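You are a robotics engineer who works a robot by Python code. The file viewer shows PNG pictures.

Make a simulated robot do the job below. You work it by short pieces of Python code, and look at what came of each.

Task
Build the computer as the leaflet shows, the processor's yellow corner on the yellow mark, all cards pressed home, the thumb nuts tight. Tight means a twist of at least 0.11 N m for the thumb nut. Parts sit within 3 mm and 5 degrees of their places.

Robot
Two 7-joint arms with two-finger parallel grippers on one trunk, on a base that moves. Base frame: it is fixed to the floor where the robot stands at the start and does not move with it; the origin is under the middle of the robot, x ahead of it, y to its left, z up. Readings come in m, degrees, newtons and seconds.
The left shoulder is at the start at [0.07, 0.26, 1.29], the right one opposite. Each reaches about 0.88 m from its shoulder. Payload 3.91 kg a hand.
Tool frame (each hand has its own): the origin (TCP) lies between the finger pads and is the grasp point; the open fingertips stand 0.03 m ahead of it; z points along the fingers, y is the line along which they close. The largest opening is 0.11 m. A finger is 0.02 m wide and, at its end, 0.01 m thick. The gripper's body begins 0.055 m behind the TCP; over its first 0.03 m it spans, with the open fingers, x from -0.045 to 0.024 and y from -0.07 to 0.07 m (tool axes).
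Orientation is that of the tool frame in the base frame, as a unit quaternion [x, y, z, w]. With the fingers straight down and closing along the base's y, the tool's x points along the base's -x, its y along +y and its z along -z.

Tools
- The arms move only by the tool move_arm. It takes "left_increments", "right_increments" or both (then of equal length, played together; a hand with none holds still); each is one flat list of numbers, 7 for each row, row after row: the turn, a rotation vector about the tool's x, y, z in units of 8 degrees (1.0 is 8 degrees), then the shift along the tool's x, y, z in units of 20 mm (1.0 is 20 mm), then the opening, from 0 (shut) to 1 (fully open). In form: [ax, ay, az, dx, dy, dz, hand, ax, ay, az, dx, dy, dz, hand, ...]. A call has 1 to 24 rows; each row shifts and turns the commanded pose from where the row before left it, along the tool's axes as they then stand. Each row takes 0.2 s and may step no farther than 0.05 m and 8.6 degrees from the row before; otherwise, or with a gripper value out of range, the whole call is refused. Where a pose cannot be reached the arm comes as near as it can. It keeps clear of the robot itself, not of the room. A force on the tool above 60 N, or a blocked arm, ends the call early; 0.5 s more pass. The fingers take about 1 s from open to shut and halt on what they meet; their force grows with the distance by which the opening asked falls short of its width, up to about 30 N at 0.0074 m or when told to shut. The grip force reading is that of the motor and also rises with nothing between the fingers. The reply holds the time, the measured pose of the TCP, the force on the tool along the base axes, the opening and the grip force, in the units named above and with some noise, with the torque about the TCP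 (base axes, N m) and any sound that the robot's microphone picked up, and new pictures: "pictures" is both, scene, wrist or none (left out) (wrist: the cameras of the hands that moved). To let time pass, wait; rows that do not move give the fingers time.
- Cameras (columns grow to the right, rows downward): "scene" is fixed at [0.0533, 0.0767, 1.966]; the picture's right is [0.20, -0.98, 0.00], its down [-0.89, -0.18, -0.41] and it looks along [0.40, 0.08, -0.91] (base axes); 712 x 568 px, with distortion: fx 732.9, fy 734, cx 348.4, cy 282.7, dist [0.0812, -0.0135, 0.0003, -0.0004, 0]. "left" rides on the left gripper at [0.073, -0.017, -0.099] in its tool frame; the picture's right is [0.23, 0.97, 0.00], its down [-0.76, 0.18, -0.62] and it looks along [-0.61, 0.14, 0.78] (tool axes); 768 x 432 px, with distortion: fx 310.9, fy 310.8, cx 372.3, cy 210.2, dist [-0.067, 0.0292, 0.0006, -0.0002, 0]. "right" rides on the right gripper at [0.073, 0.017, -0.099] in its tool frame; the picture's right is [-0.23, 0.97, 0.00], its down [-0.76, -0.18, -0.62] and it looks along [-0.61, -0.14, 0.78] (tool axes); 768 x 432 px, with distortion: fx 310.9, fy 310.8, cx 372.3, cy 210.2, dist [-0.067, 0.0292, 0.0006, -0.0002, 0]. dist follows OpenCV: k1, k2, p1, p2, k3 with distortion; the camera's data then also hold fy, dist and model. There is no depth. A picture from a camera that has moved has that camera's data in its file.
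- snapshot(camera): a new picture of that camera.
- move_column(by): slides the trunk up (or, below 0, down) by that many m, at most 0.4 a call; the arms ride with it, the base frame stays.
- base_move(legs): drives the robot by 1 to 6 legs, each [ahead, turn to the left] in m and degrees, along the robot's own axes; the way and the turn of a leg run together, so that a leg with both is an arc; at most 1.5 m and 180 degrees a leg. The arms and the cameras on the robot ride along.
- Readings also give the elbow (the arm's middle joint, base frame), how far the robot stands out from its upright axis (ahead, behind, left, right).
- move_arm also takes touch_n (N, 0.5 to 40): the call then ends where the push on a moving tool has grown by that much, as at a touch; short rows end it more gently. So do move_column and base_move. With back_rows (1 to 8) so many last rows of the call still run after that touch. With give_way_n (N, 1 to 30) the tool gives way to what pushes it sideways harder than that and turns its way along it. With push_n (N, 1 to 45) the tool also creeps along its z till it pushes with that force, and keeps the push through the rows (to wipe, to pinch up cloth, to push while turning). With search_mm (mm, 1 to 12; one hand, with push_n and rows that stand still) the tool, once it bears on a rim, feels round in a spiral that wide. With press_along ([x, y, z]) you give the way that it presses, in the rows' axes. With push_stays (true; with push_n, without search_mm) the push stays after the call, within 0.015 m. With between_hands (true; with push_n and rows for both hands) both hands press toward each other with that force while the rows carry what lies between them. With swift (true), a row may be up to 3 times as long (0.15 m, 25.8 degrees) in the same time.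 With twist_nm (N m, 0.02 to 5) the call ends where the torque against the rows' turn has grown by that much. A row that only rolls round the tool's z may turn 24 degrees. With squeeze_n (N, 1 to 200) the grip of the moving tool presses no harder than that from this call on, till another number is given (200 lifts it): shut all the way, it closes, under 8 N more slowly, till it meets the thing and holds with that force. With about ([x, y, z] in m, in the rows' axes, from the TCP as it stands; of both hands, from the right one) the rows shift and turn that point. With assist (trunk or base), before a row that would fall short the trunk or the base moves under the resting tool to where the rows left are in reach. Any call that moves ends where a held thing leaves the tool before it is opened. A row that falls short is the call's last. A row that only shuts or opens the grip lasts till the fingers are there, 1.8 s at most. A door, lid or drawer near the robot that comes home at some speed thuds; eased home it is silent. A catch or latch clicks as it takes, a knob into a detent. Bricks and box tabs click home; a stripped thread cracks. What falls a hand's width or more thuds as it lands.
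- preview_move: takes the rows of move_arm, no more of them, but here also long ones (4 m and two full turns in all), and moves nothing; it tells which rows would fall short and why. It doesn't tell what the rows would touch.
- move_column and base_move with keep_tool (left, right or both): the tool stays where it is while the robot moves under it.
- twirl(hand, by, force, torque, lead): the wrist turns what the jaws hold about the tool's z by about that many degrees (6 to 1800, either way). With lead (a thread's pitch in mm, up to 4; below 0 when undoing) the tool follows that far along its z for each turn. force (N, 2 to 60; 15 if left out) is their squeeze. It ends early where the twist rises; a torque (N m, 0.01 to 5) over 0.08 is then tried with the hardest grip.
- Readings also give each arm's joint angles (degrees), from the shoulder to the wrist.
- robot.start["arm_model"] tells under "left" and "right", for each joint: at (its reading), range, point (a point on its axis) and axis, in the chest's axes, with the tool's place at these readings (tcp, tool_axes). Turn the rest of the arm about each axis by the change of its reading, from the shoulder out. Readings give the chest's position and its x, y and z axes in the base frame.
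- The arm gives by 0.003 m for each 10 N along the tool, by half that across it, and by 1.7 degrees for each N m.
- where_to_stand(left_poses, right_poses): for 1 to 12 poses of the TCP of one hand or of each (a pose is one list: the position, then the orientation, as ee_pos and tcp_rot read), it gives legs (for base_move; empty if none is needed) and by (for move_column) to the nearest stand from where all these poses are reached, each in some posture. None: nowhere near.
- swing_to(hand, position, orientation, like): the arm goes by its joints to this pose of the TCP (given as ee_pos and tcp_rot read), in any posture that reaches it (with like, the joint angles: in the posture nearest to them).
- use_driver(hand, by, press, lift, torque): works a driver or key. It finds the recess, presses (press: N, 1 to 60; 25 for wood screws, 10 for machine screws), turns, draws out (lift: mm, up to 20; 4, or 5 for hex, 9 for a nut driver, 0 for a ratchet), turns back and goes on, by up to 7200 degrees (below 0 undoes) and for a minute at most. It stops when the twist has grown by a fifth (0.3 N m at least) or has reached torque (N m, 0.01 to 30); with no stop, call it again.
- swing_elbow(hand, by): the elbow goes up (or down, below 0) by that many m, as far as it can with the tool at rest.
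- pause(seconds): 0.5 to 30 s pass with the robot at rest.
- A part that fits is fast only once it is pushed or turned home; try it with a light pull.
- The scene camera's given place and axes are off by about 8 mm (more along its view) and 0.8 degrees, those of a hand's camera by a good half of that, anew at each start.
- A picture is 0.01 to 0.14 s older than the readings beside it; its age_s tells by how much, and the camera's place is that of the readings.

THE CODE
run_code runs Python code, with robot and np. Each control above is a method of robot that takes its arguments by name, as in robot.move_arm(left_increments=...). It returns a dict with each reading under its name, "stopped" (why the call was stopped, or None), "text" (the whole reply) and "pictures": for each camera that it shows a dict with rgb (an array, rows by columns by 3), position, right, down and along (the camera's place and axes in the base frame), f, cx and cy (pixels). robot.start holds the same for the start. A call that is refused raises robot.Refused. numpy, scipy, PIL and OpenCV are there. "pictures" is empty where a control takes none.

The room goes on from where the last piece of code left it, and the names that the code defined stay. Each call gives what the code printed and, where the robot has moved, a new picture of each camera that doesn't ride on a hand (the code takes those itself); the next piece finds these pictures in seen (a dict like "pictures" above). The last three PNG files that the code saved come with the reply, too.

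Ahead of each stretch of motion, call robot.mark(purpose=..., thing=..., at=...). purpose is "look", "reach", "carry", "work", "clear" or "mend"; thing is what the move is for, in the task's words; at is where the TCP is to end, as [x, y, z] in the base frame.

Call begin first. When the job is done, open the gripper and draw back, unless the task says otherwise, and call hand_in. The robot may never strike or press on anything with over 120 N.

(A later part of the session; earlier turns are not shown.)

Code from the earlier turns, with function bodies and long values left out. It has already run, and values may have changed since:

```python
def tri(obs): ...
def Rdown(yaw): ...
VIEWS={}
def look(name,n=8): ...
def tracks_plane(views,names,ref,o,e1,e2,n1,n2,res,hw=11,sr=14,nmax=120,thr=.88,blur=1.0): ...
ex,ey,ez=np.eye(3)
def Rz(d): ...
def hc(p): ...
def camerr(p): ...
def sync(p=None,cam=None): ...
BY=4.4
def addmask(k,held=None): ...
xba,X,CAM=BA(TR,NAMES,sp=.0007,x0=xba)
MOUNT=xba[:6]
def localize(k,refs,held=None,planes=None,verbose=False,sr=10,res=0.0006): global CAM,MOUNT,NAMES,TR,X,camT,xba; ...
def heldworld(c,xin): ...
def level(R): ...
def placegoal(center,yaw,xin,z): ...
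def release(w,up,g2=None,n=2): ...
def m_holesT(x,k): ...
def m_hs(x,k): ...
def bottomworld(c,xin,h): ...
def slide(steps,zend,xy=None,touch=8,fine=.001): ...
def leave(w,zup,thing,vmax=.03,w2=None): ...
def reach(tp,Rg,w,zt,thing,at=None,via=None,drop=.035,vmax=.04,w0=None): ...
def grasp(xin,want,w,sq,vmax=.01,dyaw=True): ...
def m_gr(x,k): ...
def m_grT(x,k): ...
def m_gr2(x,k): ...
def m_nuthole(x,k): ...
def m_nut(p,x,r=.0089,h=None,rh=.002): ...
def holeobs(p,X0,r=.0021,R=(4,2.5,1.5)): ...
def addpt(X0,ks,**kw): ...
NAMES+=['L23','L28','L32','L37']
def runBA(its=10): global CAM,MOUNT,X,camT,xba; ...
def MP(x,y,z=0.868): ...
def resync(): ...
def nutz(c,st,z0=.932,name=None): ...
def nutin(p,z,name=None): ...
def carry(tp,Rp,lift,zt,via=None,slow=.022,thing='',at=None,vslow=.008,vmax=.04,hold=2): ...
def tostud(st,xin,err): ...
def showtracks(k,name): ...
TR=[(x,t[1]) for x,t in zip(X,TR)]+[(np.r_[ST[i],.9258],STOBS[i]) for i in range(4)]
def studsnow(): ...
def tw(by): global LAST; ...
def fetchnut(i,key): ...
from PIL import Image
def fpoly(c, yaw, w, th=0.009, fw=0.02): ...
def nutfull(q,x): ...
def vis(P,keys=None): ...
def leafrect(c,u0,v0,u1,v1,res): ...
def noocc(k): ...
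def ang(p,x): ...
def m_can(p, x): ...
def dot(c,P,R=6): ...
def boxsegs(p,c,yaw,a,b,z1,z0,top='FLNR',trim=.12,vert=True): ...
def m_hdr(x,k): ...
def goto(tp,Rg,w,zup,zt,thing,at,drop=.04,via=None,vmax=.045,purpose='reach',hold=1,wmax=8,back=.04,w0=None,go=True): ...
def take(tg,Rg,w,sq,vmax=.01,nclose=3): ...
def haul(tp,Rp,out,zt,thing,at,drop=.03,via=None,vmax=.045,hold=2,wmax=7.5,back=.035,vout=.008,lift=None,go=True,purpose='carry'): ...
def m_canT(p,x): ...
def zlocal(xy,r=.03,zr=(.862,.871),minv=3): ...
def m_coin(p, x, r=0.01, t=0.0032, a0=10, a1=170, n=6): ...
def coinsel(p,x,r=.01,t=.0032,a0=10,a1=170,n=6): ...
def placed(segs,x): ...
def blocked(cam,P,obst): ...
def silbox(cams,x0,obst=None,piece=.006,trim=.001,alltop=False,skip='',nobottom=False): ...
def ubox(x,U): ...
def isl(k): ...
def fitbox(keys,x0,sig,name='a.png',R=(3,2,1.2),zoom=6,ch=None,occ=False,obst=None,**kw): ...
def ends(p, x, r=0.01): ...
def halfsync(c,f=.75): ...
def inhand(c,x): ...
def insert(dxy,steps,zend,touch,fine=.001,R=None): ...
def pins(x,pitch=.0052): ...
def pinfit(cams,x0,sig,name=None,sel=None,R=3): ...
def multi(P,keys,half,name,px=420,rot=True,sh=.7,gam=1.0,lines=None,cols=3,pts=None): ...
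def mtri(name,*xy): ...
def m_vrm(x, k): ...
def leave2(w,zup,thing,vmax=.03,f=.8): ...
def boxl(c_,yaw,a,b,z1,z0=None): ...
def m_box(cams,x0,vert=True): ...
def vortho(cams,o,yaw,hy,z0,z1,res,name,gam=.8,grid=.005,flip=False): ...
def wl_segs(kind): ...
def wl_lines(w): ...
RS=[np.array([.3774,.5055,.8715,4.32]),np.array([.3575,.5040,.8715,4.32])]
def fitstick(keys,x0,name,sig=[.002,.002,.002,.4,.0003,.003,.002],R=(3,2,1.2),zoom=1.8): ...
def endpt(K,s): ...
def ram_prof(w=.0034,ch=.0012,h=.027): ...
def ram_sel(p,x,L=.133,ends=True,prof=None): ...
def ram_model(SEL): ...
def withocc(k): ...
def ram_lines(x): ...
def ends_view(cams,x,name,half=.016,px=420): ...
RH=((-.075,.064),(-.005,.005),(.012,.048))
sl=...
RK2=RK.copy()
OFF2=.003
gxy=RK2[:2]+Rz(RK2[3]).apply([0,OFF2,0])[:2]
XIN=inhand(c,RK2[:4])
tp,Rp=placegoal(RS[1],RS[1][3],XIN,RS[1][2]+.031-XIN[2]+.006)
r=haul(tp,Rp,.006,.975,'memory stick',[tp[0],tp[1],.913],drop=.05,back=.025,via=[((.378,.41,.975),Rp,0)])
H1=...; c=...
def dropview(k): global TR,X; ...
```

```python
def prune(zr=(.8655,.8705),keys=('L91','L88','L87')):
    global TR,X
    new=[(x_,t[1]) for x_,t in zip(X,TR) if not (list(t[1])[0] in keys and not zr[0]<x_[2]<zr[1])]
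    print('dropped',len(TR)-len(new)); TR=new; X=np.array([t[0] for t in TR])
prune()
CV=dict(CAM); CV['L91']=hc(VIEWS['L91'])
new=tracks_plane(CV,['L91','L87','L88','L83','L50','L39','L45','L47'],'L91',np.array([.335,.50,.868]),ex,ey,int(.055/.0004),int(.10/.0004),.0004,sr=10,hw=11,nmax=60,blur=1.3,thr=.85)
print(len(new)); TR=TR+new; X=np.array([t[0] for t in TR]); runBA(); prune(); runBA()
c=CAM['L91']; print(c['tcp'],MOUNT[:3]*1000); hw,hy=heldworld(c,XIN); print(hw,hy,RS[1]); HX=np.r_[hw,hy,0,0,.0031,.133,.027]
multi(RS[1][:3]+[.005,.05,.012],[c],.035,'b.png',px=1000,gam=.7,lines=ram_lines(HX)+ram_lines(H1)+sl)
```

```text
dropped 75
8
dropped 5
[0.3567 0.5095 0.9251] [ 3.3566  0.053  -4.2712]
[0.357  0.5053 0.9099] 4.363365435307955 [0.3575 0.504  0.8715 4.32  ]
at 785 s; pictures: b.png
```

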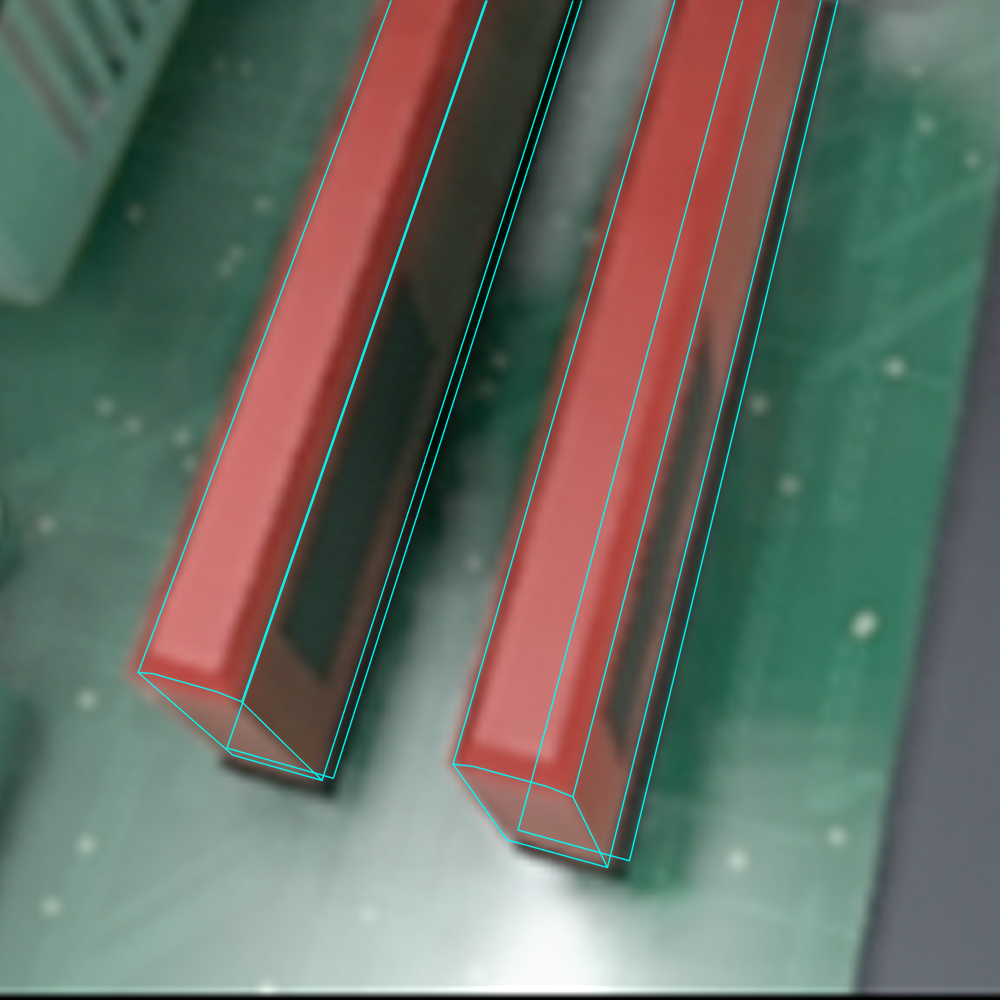

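```python
p=VIEWS['L91']; sync(p,cam=c)
r=insert([.0003,-.0005],[.0015,.002,.0018,.0016,.0014,.0014,.0012,.0012],.897,28,R=Rdown(-90+4.33))
p=look('L92'); addmask('L92',RH); camerr(p)
def relocal(k,refs,o,n1,n2,held,res=.0004,zr=(.8655,.8705)):
    global TR,X,NAMES
    addmask(k,held); CV=dict(CAM); CV[k]=hc(VIEWS[k])
    new=tracks_plane(CV,[k]+refs,k,np.array(o),ex,ey,int(n1/res),int(n2/res),res,sr=12,hw=11,nmax=100,blur=1.3,thr=.85)
    TR=[(x_,t[1]) for x_,t in zip(X,TR)]+new; X=np.array([t[0] for t in TR]); NAMES=NAMES+[k]*(k not in NAMES); runBA(); prune(zr,(k,)); runBA()
    c=CAM[k]; print(k,len(new),'tcp',c['tcp'],'err',((c['tcp']-VIEWS[k]['cmd']['p'])*1000).round(2)); return c
c=relocal('L92',['L91','L87','L88','L83','L50'],[.335,.50,.868],.055,.10,RH); hw,hy=heldworld(c,XIN); print(hw,hy,RS[1]); HX=np.r_[hw,hy,0,0,.0031,.133,.027]
multi(RS[1][:3]+[.005,.05,.012],[c],.035,'b.png',px=800,gam=.7,lines=ram_lines(HX)+ram_lines(H1)+sl)
```

```text
sync shift mm [0.47 1.33 1.4 ] [-0.15 -0.09  0.04]
23 rows
t 789.0 pos [0.3581 0.5072 0.9141] err mm [ 1.1 -1.8 16.1] rot err [0.32 0.01 0.13] F [-1.6, -0.4, 3.7] T [0.04, 0.08, -0.02] w 0.0053 gf 30.3
   q [90.7, 84.8, -118.3, 77.3, -63.1, 5.6, -2.4] chest z 1.2963 stopped: stopped in row 19 (left hand): the force on the tool changed by as much as was asked; the commanded pose now lies on the row's line, as far along as the tool got
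   | left joints allow a turn about the tool's z of: [170.0, -170.0]
   | heard: snap
   | stopped in row 19 (left hand): the force on the tool changed by as much as was asked; the commanded pose now lies on the row's line, as far along as the tool got
cam-derived tcp err mm [1.79 0.48 1.36] rot [0.56 0.1  0.05]
dropped 3
L92 11 tcp [0.3576 0.5085 0.9154] err [ 0.64 -0.53  1.32]
[0.3579 0.5044 0.9002] 4.393507501723258 [0.3575 0.504  0.8715 4.32  ]
at 789 s; pictures: scene, b.png
```

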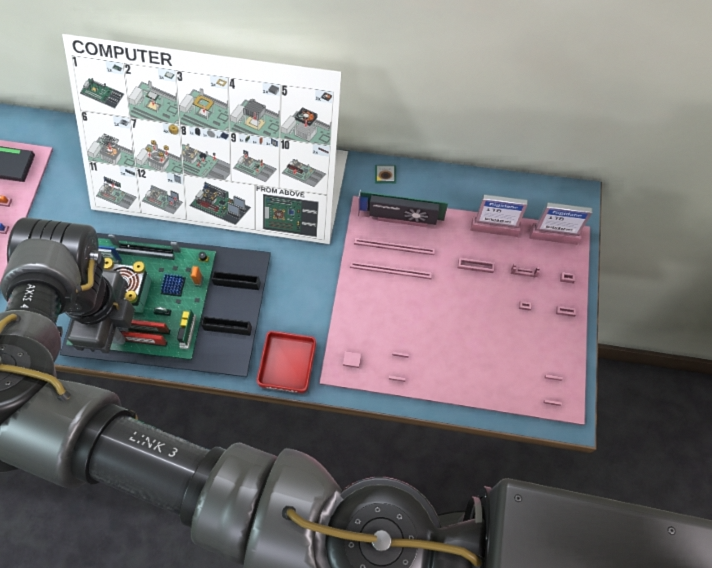

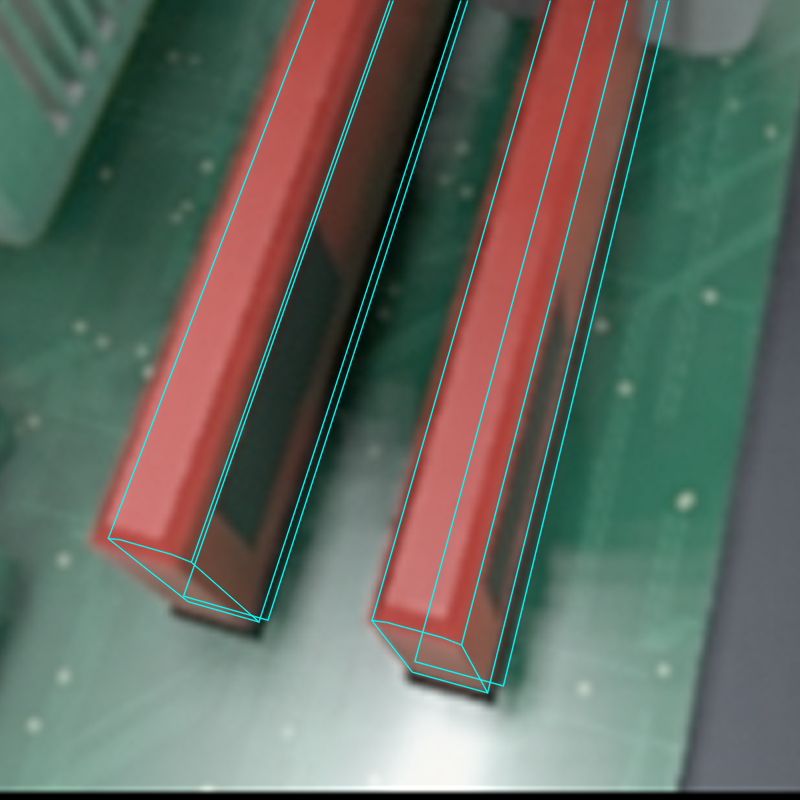

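```python
print(vis((.665,.18,.9))); print(vis((.665,.04,.9))); print(vis((.517,.48,.873))); print(vis((.517,.57,.873)))
multi((.665,.125,.885),['L85','L89','L6','L4','L1','L55'],.10,'a.png',px=520,gam=.7)
multi((.517,.521,.873),['L79','L59','L11','L57','L3','L42'],.075,'b.png',px=520,gam=.7)
```

```text
[('L90', 0.42, [-0.57, 0.11, 0.81]), ('L89', 0.47, [-0.51, 0.1, 0.85]), ('L86', 0.51, [-0.75, 0.1, 0.65]), ('L85', 0.56, [-0.69, 0.09, 0.72]), ('L8', 0.78, [-0.91, 0.18, 0.37]), ('L7', 0.81, [-0.9, 0.18, 0.41]), ('L2', 1.02, [-0.62, 0.66, 0.43]), ('L4', 1.04, [-0.69, 0.1, 0.72]), ('L1', 1.43, [-0.46, -0.03, 0.89]), ('S', 1.7, [-0.5, -0.09, 0.86])]
[('L74', 0.44, [-0.61, 0.06, 0.79]), ('L49', 0.45, [-0.64, 0.38, 0.67]), ('L48', 0.47, [-0.5, 0.4, 0.77]), ('L73', 0.5, [-0.53, 0.07, 0.84]), ('L55', 0.56, [0.26, -0.5, 0.83]), ('L38', 0.57, [-0.79, 0.29, 0.54]), ('L37', 0.61, [-0.76, 0.28, 0.58]), ('L23', 0.82, [-0.85, 0.12, 0.52]), ('S', 1.69, [-0.5, 0.02, 0.87]), ('L0', 1.8, [-0.42, 0.58, 0.7])]
[('L63', 0.45, [-0.16, 0.13, 0.98]), ('L62', 0.47, [-0.16, 0.13, 0.98]), ('L80', 0.52, [0.22, -0.24, 0.95]), ('L72', 0.53, [-0.48, 0.33, 0.82]), ('L71', 0.55, [-0.47, 0.31, 0.83]), ('L79', 0.56, [0.2, -0.23, 0.95]), ('L59', 0.63, [0.04, 0.31, 0.95]), ('L67', 0.63, [-0.65, 0.28, 0.71]), ('L68', 0.63, [-0.65, 0.28, 0.71]), ('L66', 0.64, [-0.62, 0.28, 0.73]), ('L54', 0.71, [-0.22, 0.52, 0.83]), ('L58', 0.73, [-0.35, 0.42, 0.84]), ('L57', 0.74, [-0.34, 0.4, 0.85]), ('L88', 0.78, [-0.67, 0.44, 0.6]), ('L40', 0.79, [-0.53, 0.37, 0.77]), ('L41', 0.79, [-0.53, 0.37, 0.76]), ('L87', 0.8, [-0.66, 0.44, 0.61]), ('L39', 0.82, [-0.51, 0.36, 0.78]), ('L92', 0.82, [-0.71, 0.4, 0.57]), ('L91', 0.84, [-0.7, 0.4, 0.59]), ('L50', 0.87, [-0.5, 0.51, 0.71]), ('L51', 0.87, [-0.49, 0.51, 0.71]), ('L52', 0.87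, [-0.5, 0.52, 0.7]), ('L3', 1.27, [-0.45, -0.1, 0.89]), ('L0', 1.43, [-0.2, -0.26, 0.94]), ('L1', 1.69, [-0.11, -0.59, 0.8]), ('S', 1.73, [-0.37, -0.33, 0.87])]
[('L22', 0.55, [-0.63, 0.15, 0.76]), ('L13', 0.56, [-0.61, 0.15, 0.78]), ('L14', 0.56, [-0.62, 0.15, 0.77]), ('L15', 0.56, [-0.62, 0.14, 0.77]), ('L12', 0.57, [-0.61, 0.14, 0.78]), ('L16', 0.58, [-0.59, 0.14, 0.79]), ('L84', 0.59, [-0.31, 0.43, 0.85]), ('L27', 0.6, [-0.58, 0.15, 0.8]), ('L83', 0.62, [-0.28, 0.41, 0.87]), ('L31', 0.65, [-0.54, 0.12, 0.84]), ('L21', 0.66, [-0.52, 0.13, 0.84]), ('L58', 0.66, [-0.38, 0.02, 0.92]), ('L47', 0.67, [-0.4, 0.25, 0.88]), ('L35', 0.68, [-0.51, 0.13, 0.85]), ('L46', 0.68, [-0.4, 0.24, 0.88]), ('L57', 0.68, [-0.37, 0.02, 0.93]), ('L20', 0.69, [-0.5, 0.12, 0.86]), ('L34', 0.7, [-0.49, 0.12, 0.86]), ('L88', 0.7, [-0.75, 0.08, 0.66]), ('L19', 0.71, [-0.49, 0.12, 0.86]), ('L26', 0.71, [-0.49, 0.13, 0.86]), ('L45', 0.71, [-0.39, 0.24, 0.89]), ('L30', 0.72, [-0.49, 0.12, 0.87]), ('L87', 0.72, [-0.73, 0.08, 0.68]), ('L41', 0.73, [-0.57, 0.0, 0.82]), ('L11', 0.74, [-0.46, 0.12, 0.88]), ('L36', 0.74, [-0.47, 0.12, 0.88]), ('L40', 0.74, [-0.57, 0.0, 0.82]), ('L25', 0.75, [-0.46, 0.12, 0.88]), ('L92', 0.75, [-0.78, 0.05, 0.63]), ('L39', 0.76, [-0.55, 0.0, 0.83]), ('L52', 0.76, [-0.57, 0.21, 0.8]), ('L53', 0.76, [-0.57, 0.21, 0.8]), ('L50', 0.77, [-0.56, 0.2, 0.8]), ('L51', 0.77, [-0.56, 0.2, 0.81]), ('L91', 0.77, [-0.76, 0.06, 0.65]), ('L3', 1.33, [-0.43, -0.31, 0.85]), ('L0', 1.53, [-0.19, -0.43, 0.88]), ('S', 1.77, [-0.36, -0.39, 0.85]), ('L1', 1.88, [-0.1, -0.69, 0.72])]
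at 789 s; pictures: a.png, b.png
```

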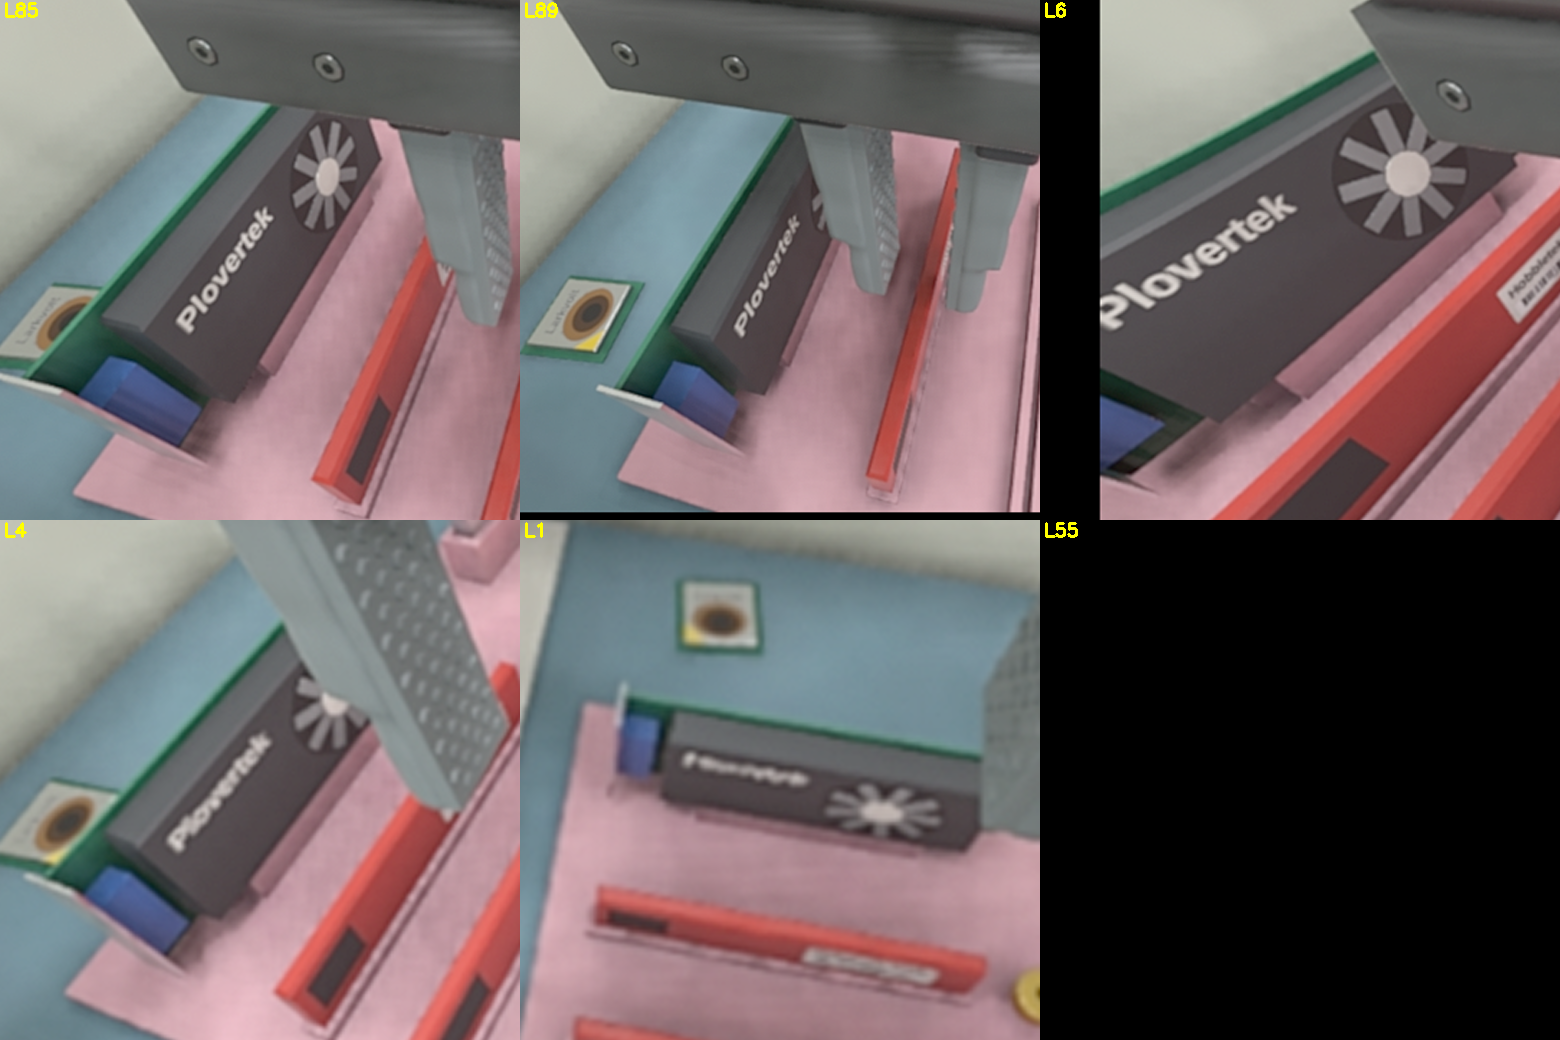

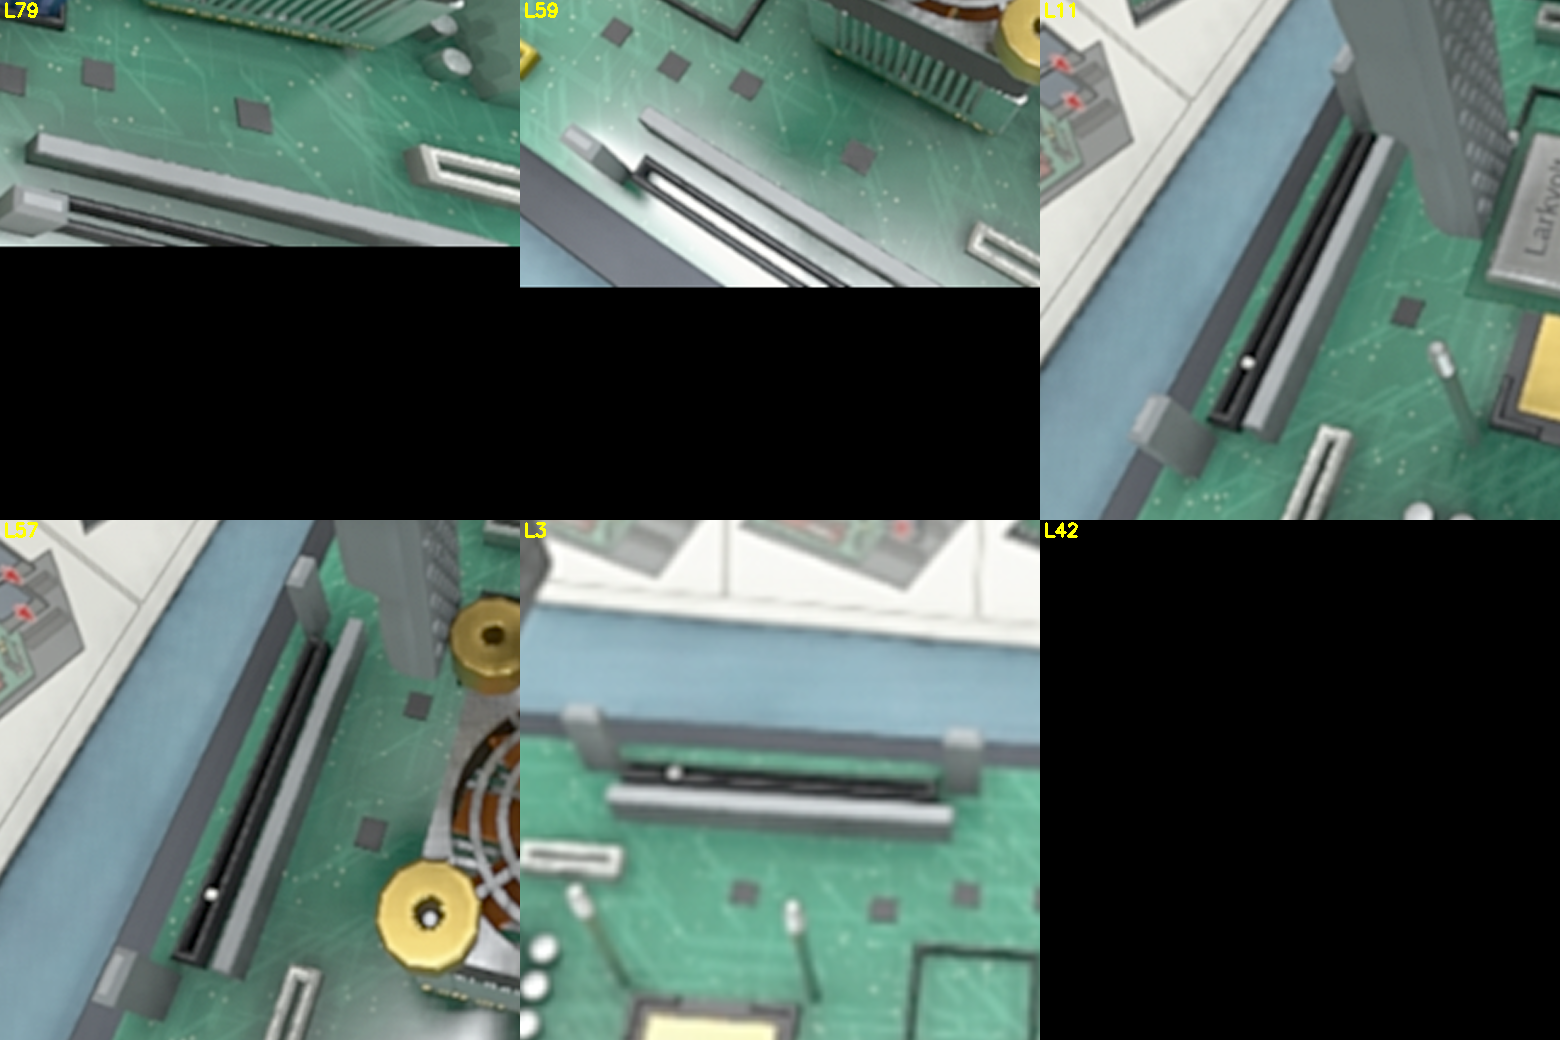

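```python
GK=['L79','L59','L11','L57','L3','L47','L83','L62','L71','L22']
PS=fitbox(GK,[.5178,.5212,.873,BY,.0075,.093,.868],[.002,.002,.002,.3,.001,.003,.001],zoom=1.6,ch=[0,1,0],name=None,R=(2.5,1.5,1.2),occ=True,piece=.01,skip='N',obst=[((.508,.52),BY,.005,.1,.868,.879)])
PB=fitbox(GK,[.508,.5205,.879,BY,.005,.100,.868],[.002,.002,.002,.3,.001,.003,.001],zoom=1.6,ch=[1,0,1],name=None,R=(2.5,1.5,1.2),occ=True,piece=.01,alltop=True,nobottom=True)
Xk,e=tri([(CAM[k],dot(CAM[k],(.5155,.551,.872),4)) for k in ('L11','L57','L47','L83','L22','L39')]); print('key',Xk,[v.tolist() for v in e])
L_=boxl(PS,PS[3],PS[4],PS[5],PS[2])+boxl(PB,PB[3],PB[4],PB[5],PB[2],.868)
multi((.514,.568,.878),['L11','L57','L47','L83','L22','L3'],.02,'a.png',px=450,gam=.7,lines=L_)
multi((.52,.474,.878),['L79','L59','L62','L71','L57','L3'],.02,'b.png',px=450,gam=.7,lines=L_)
```

```text
fit [0.517  0.5203 0.873  4.3658 0.0074 0.0916 0.8678] sd [0.0005 0.0001 0.0001 0.0541 0.001  0.0002 0.0005] n 119 med px 0.23
fit [0.5073 0.5204 0.8796 4.2556 0.0065 0.0997 0.868 ] sd [0.     0.0001 0.     0.0314 0.     0.0001 0.001 ] n 235 med px 0.28
key [0.5153 0.5506 0.8734] [[0.2, -0.0], [0.3, 0.3], [0.1, -0.2], [-0.5, 0.0], [-0.2, -0.3], [0.1, 0.2]]
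at 789 s; pictures: a.png, b.png
```

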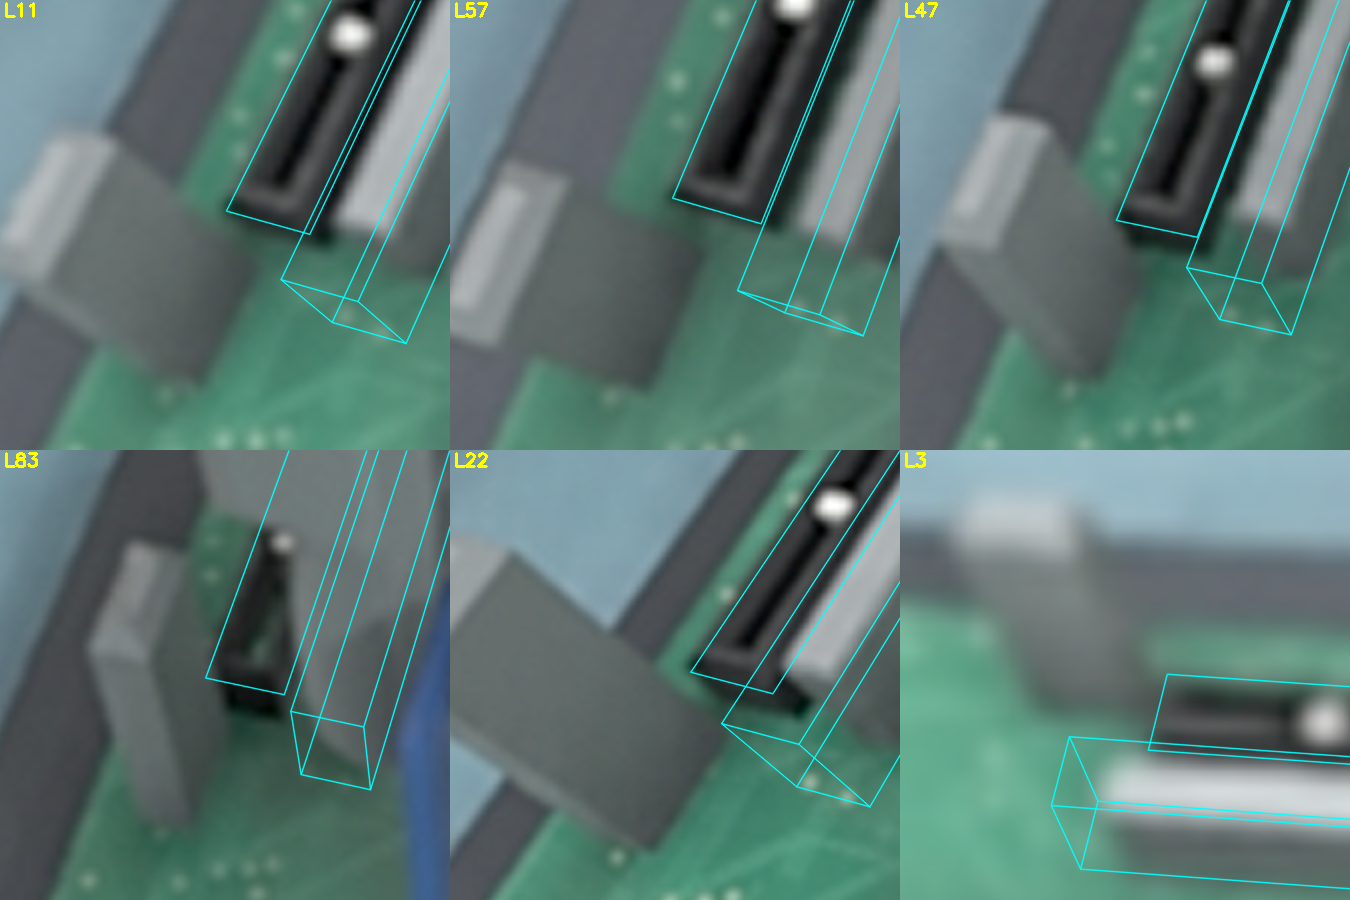

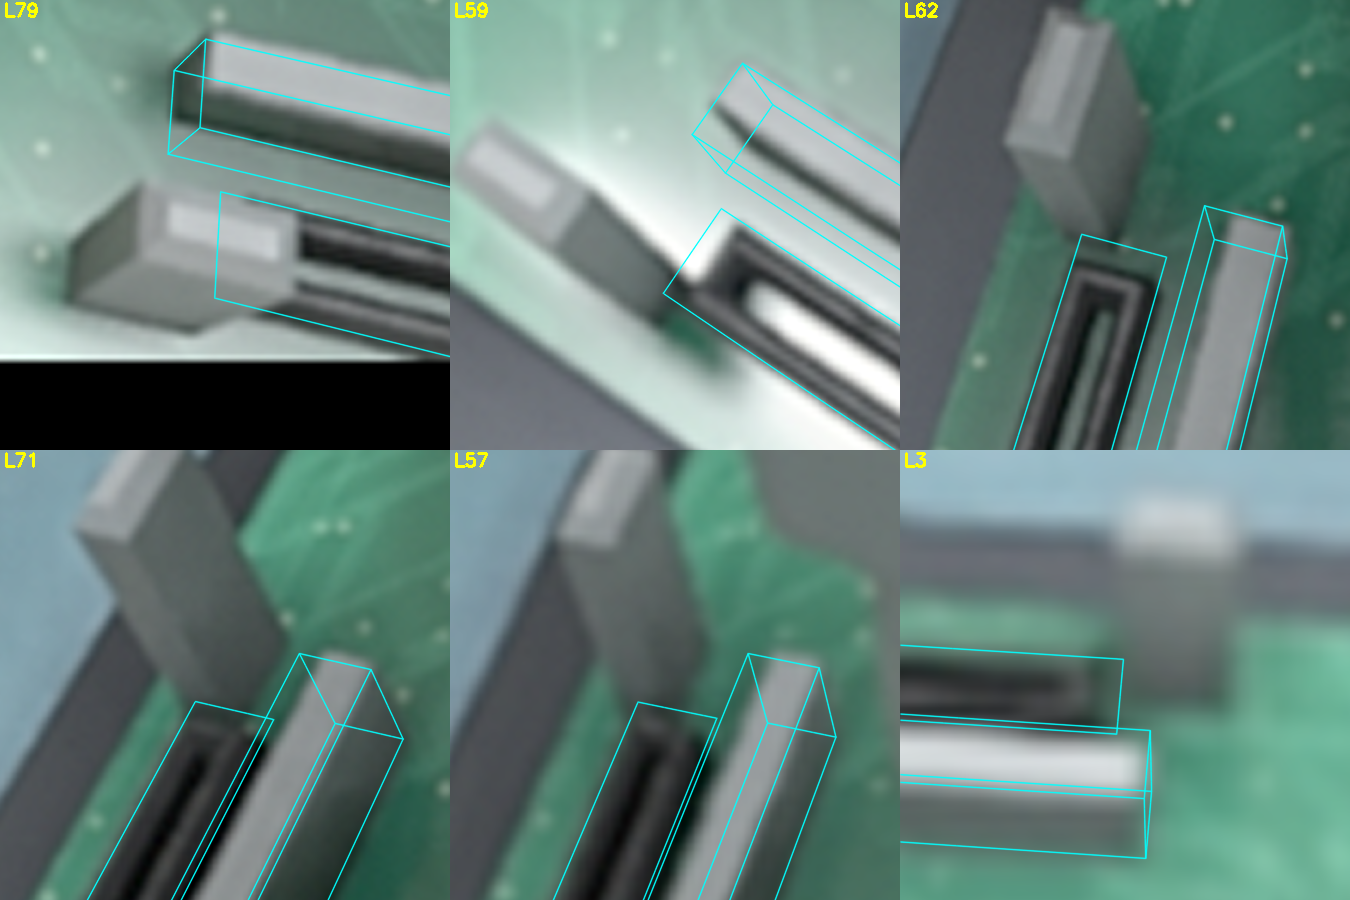

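```python
print('bar left top near/far'); E1=mtri('a.png',(383,235),(846,241),(1281,222),(826,678)); E2=mtri('a.png',(339,222),(802,229),(1240,213),(787,663))
print('bar right top near/far'); E3=mtri('b.png',(215,35),(1283,227),(370,664),(819,663)); E4=mtri('b.png',(209,84),(714,103),(1229,215),(327,654),(777,654))
print('post left: top near-left, near-right, base near-left'); mtri('a.png',(48,288),(497,348),(1001,249),(146,663)); mtri('a.png',(117,139),(570,177),(1051,125),(187,552),(514,549)); mtri('a.png',(203,388),(651,391),(1102,382),(190,827),(653,852))
print('post right top near-left'); mtri('b.png',(298,211),(594,188),(1070,157),(130,544),(613,550))
PS=fitbox(GK,[.5173,.5213,.873,BY,.0074,.0895,.868],[.001,.001,.001,.3,.0002,.002,.001],zoom=1.6,ch=[0,1,0],name=None,R=(1.8,1.2),occ=True,piece=.01,skip='N',obst=[((.5062,.518),BY,.004,.094,.868,.879)])
multi((.66,.19,.895),['L85','L86','L89','L90','L4','L1'],.045,'a.png',px=520,gam=.6)
multi((.665,.045,.89),['L74','L49','L48','L37','L55','L23'],.045,'b.png',px=520,gam=.6)
```

```text
bar left top near/far
[0.5003 0.5653 0.8814] [[0.0, -0.0], [0.2, -0.2], [0.0, -0.0], [-0.4, 0.3]]
[0.5037 0.5655 0.8816] [[-0.2, -0.0], [0.3, 0.0], [-0.1, 0.1], [0.2, -0.1]]
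bar right top near/far
[0.5075 0.4707 0.8808] [[0.3, 0.4], [-0.1, 0.0], [0.3, -0.2], [0.1, -0.0]]
[0.5115 0.471  0.8807] [[-0.0, -0.5], [0.2, 0.3], [-1.2, 0.2], [0.5, -0.2], [0.3, -0.1]]
post left: top near-left, near-right, base near-left
[0.5139 0.5783 0.8966] [[0.4, 0.4], [-0.2, 0.4], [0.5, -0.5], [-0.7, -0.3]]
[0.5148 0.5682 0.897 ] [[0.1, -0.2], [0.1, 0.2], [0.3, 0.0], [-0.4, -0.3], [-0.2, 0.3]]
[0.5142 0.5781 0.8676] [[0.3, -0.1], [0.3, 0.2], [-0.0, -0.0], [-0.4, -0.1], [-0.3, 0.0]]
post right top near-left
[0.5217 0.4744 0.8969] [[0.5, -0.5], [-0.4, 0.5], [-0.1, -0.4], [0.4, 0.1], [0.0, 0.1]]
fit [0.5169 0.5212 0.873  4.321  0.0074 0.0898 0.8678] sd [0.0001 0.0001 0.0001 0.0544 0.0002 0.0001 0.0004] n 125 med px 0.22
at 789 s; pictures: a.png, b.png
```

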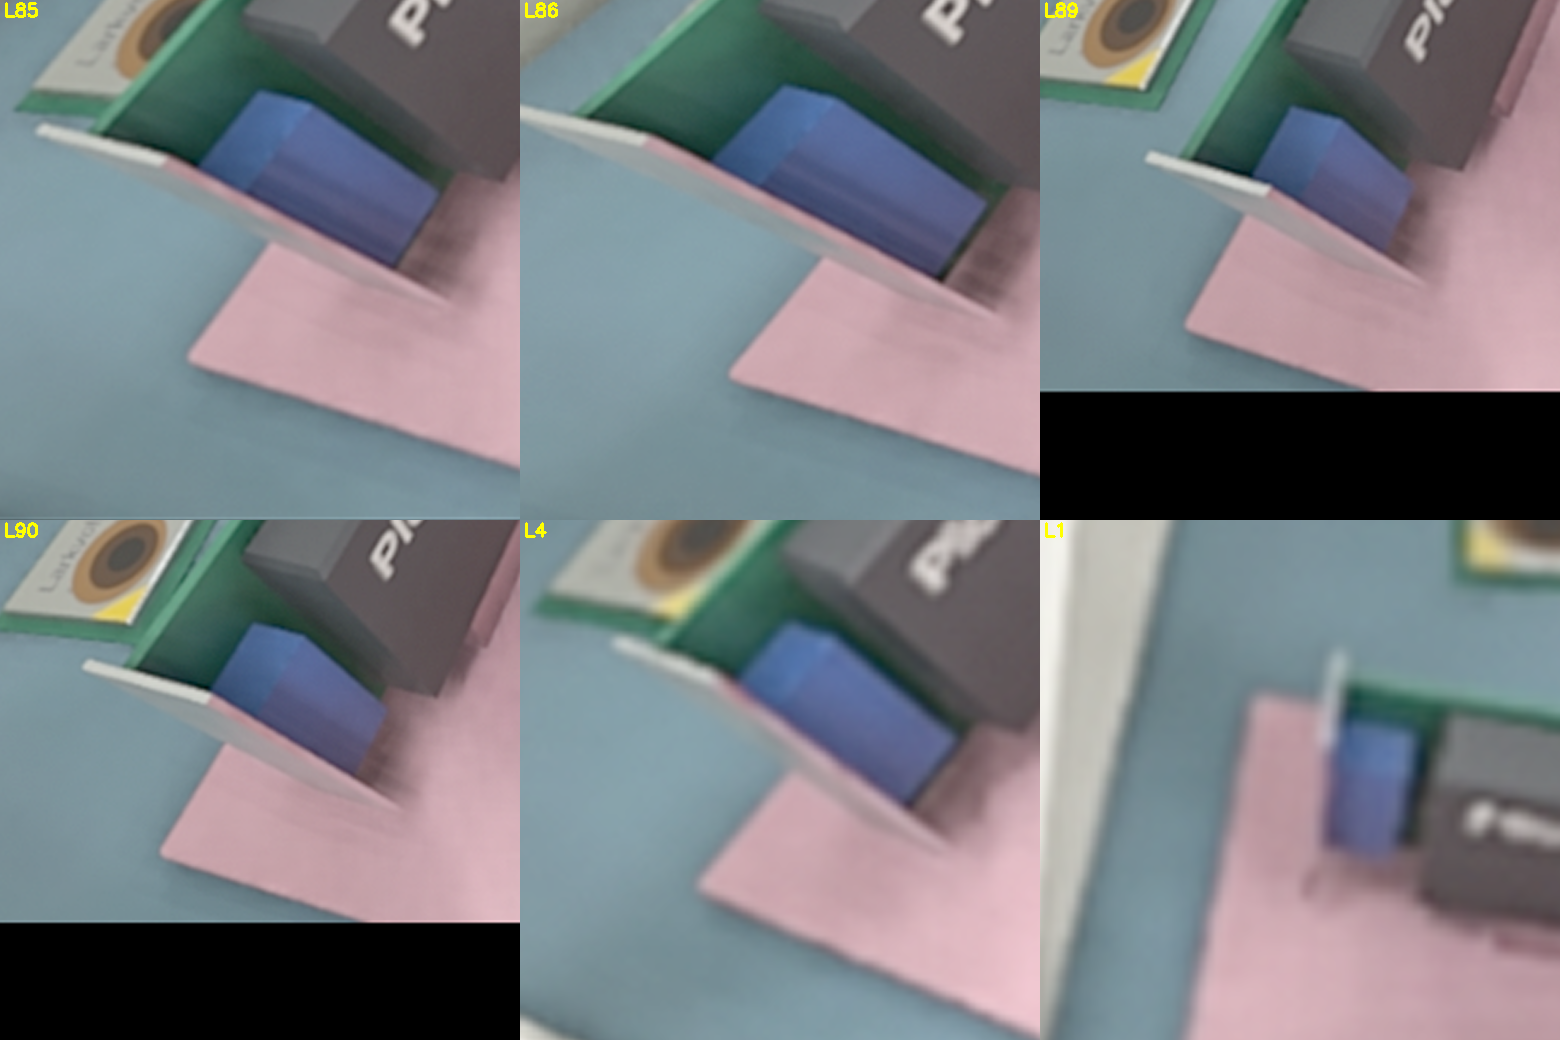

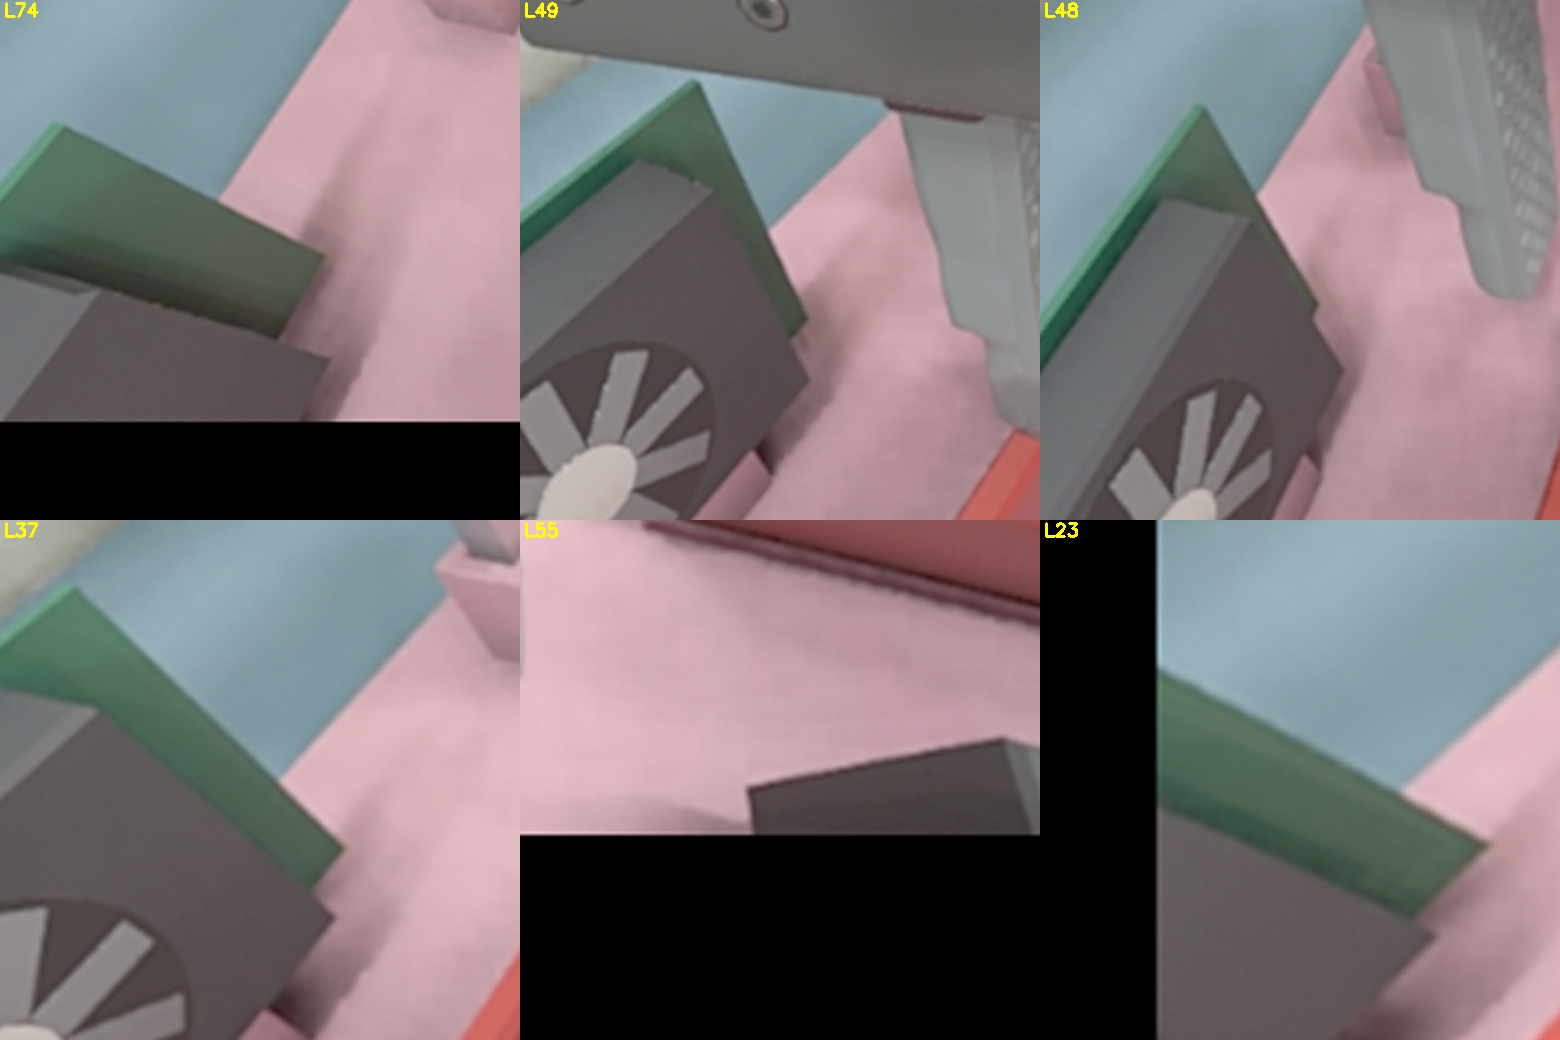

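```python
GP={}
GP['brk top far']=mtri('a.png',(39,130),(1148,157),(85,665),(615,643),(1339,650))
GP['brk top near']=mtri('a.png',(165,159),(646,140),(1268,191),(211,699),(718,681),(1329,745))
GP['brk bot near']=mtri('a.png',(454,307),(1001,321),(1425,285),(402,809),(952,855))
GP['shroud L bot near']=mtri('a.png',(502,182),(1462,169),(437,695),(1021,731),(1420,900))
GP['shroud L top near']=mtri('a.png',(312,46),(858,31),(1365,65),(328,583),(858,585),(1435,790))
GP['pcb R top']=mtri('b.png',(57,123),(694,80),(1199,103),(72,586))
GP['pcb R bot']=mtri('b.png',(325,257),(807,319),(1319,303),(344,849),(1489,845))
GP['shroud R bot near']=mtri('b.png',(330,359),(809,378),(1343,370),(335,917),(748,788),(1438,937))
GP['shroud R top near']=mtri('b.png',(101,291),(714,191),(1254,219),(100,709),(1003,737))
GP['bar R base near']=mtri('b.png',(773,476),(1321,475),(310,1037))
multi((.648,.16,.86),['L85','L86','L89','L6','L4','L8'],.018,'a.png',px=420,gam=.6)
multi((.652,.066,.86),['L85','L86','L49','L6','L37','L38'],.018,'b.png',px=420,gam=.6)
```

```text
[0.6702 0.1868 0.9225] [[-0.5, -0.6], [1.0, 0.4], [0.8, -0.5], [0.0, 0.2], [-0.1, -0.2]]
[0.6528 0.1857 0.9233] [[-0.8, -0.7], [-1.7, 0.0], [-0.3, 0.7], [0.3, 0.5], [0.4, 0.6], [0.4, 0.1]]
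[0.6532 0.1857 0.8634] [[0.9, 0.2], [1.0, 0.9], [-0.7, -0.2], [1.0, -0.5], [-1.0, -0.3]]
[0.6554 0.1667 0.8672] [[0.1, 1.0], [0.6, 0.5], [0.9, 0.3], [-0.2, -0.3], [0.3, -0.4]]
[0.6537 0.1674 0.9158] [[-4.5, 0.3], [3.2, 0.1], [-1.5, -1.4], [0.1, 0.9], [0.8, -0.2], [-0.1, 0.5]]
[0.6744 0.0404 0.9202] [[-2.9, -0.9], [0.6, 1.1], [1.0, -0.5], [-0.0, 0.6]]
[0.673  0.0408 0.8632] [[-1.3, -0.7], [0.2, 0.2], [1.0, -0.3], [-0.4, 0.5], [0.1, 0.2]]
[0.6603 0.0529 0.8681] [[-1.2, -0.4], [1.4, -0.6], [2.0, 0.6], [-0.3, 0.1], [1.3, 1.9], [-0.4, 0.2]]
[0.6602 0.0527 0.9155] [[-2.7, -0.3], [1.8, 0.5], [2.7, 0.4], [-0.7, -0.4], [2.4, 2.5]]
[0.6574 0.0682 0.8597] [[0.7, -0.4], [-0.6, 1.1], [0.1, -0.5]]
at 789 s; pictures: a.png, b.png
```

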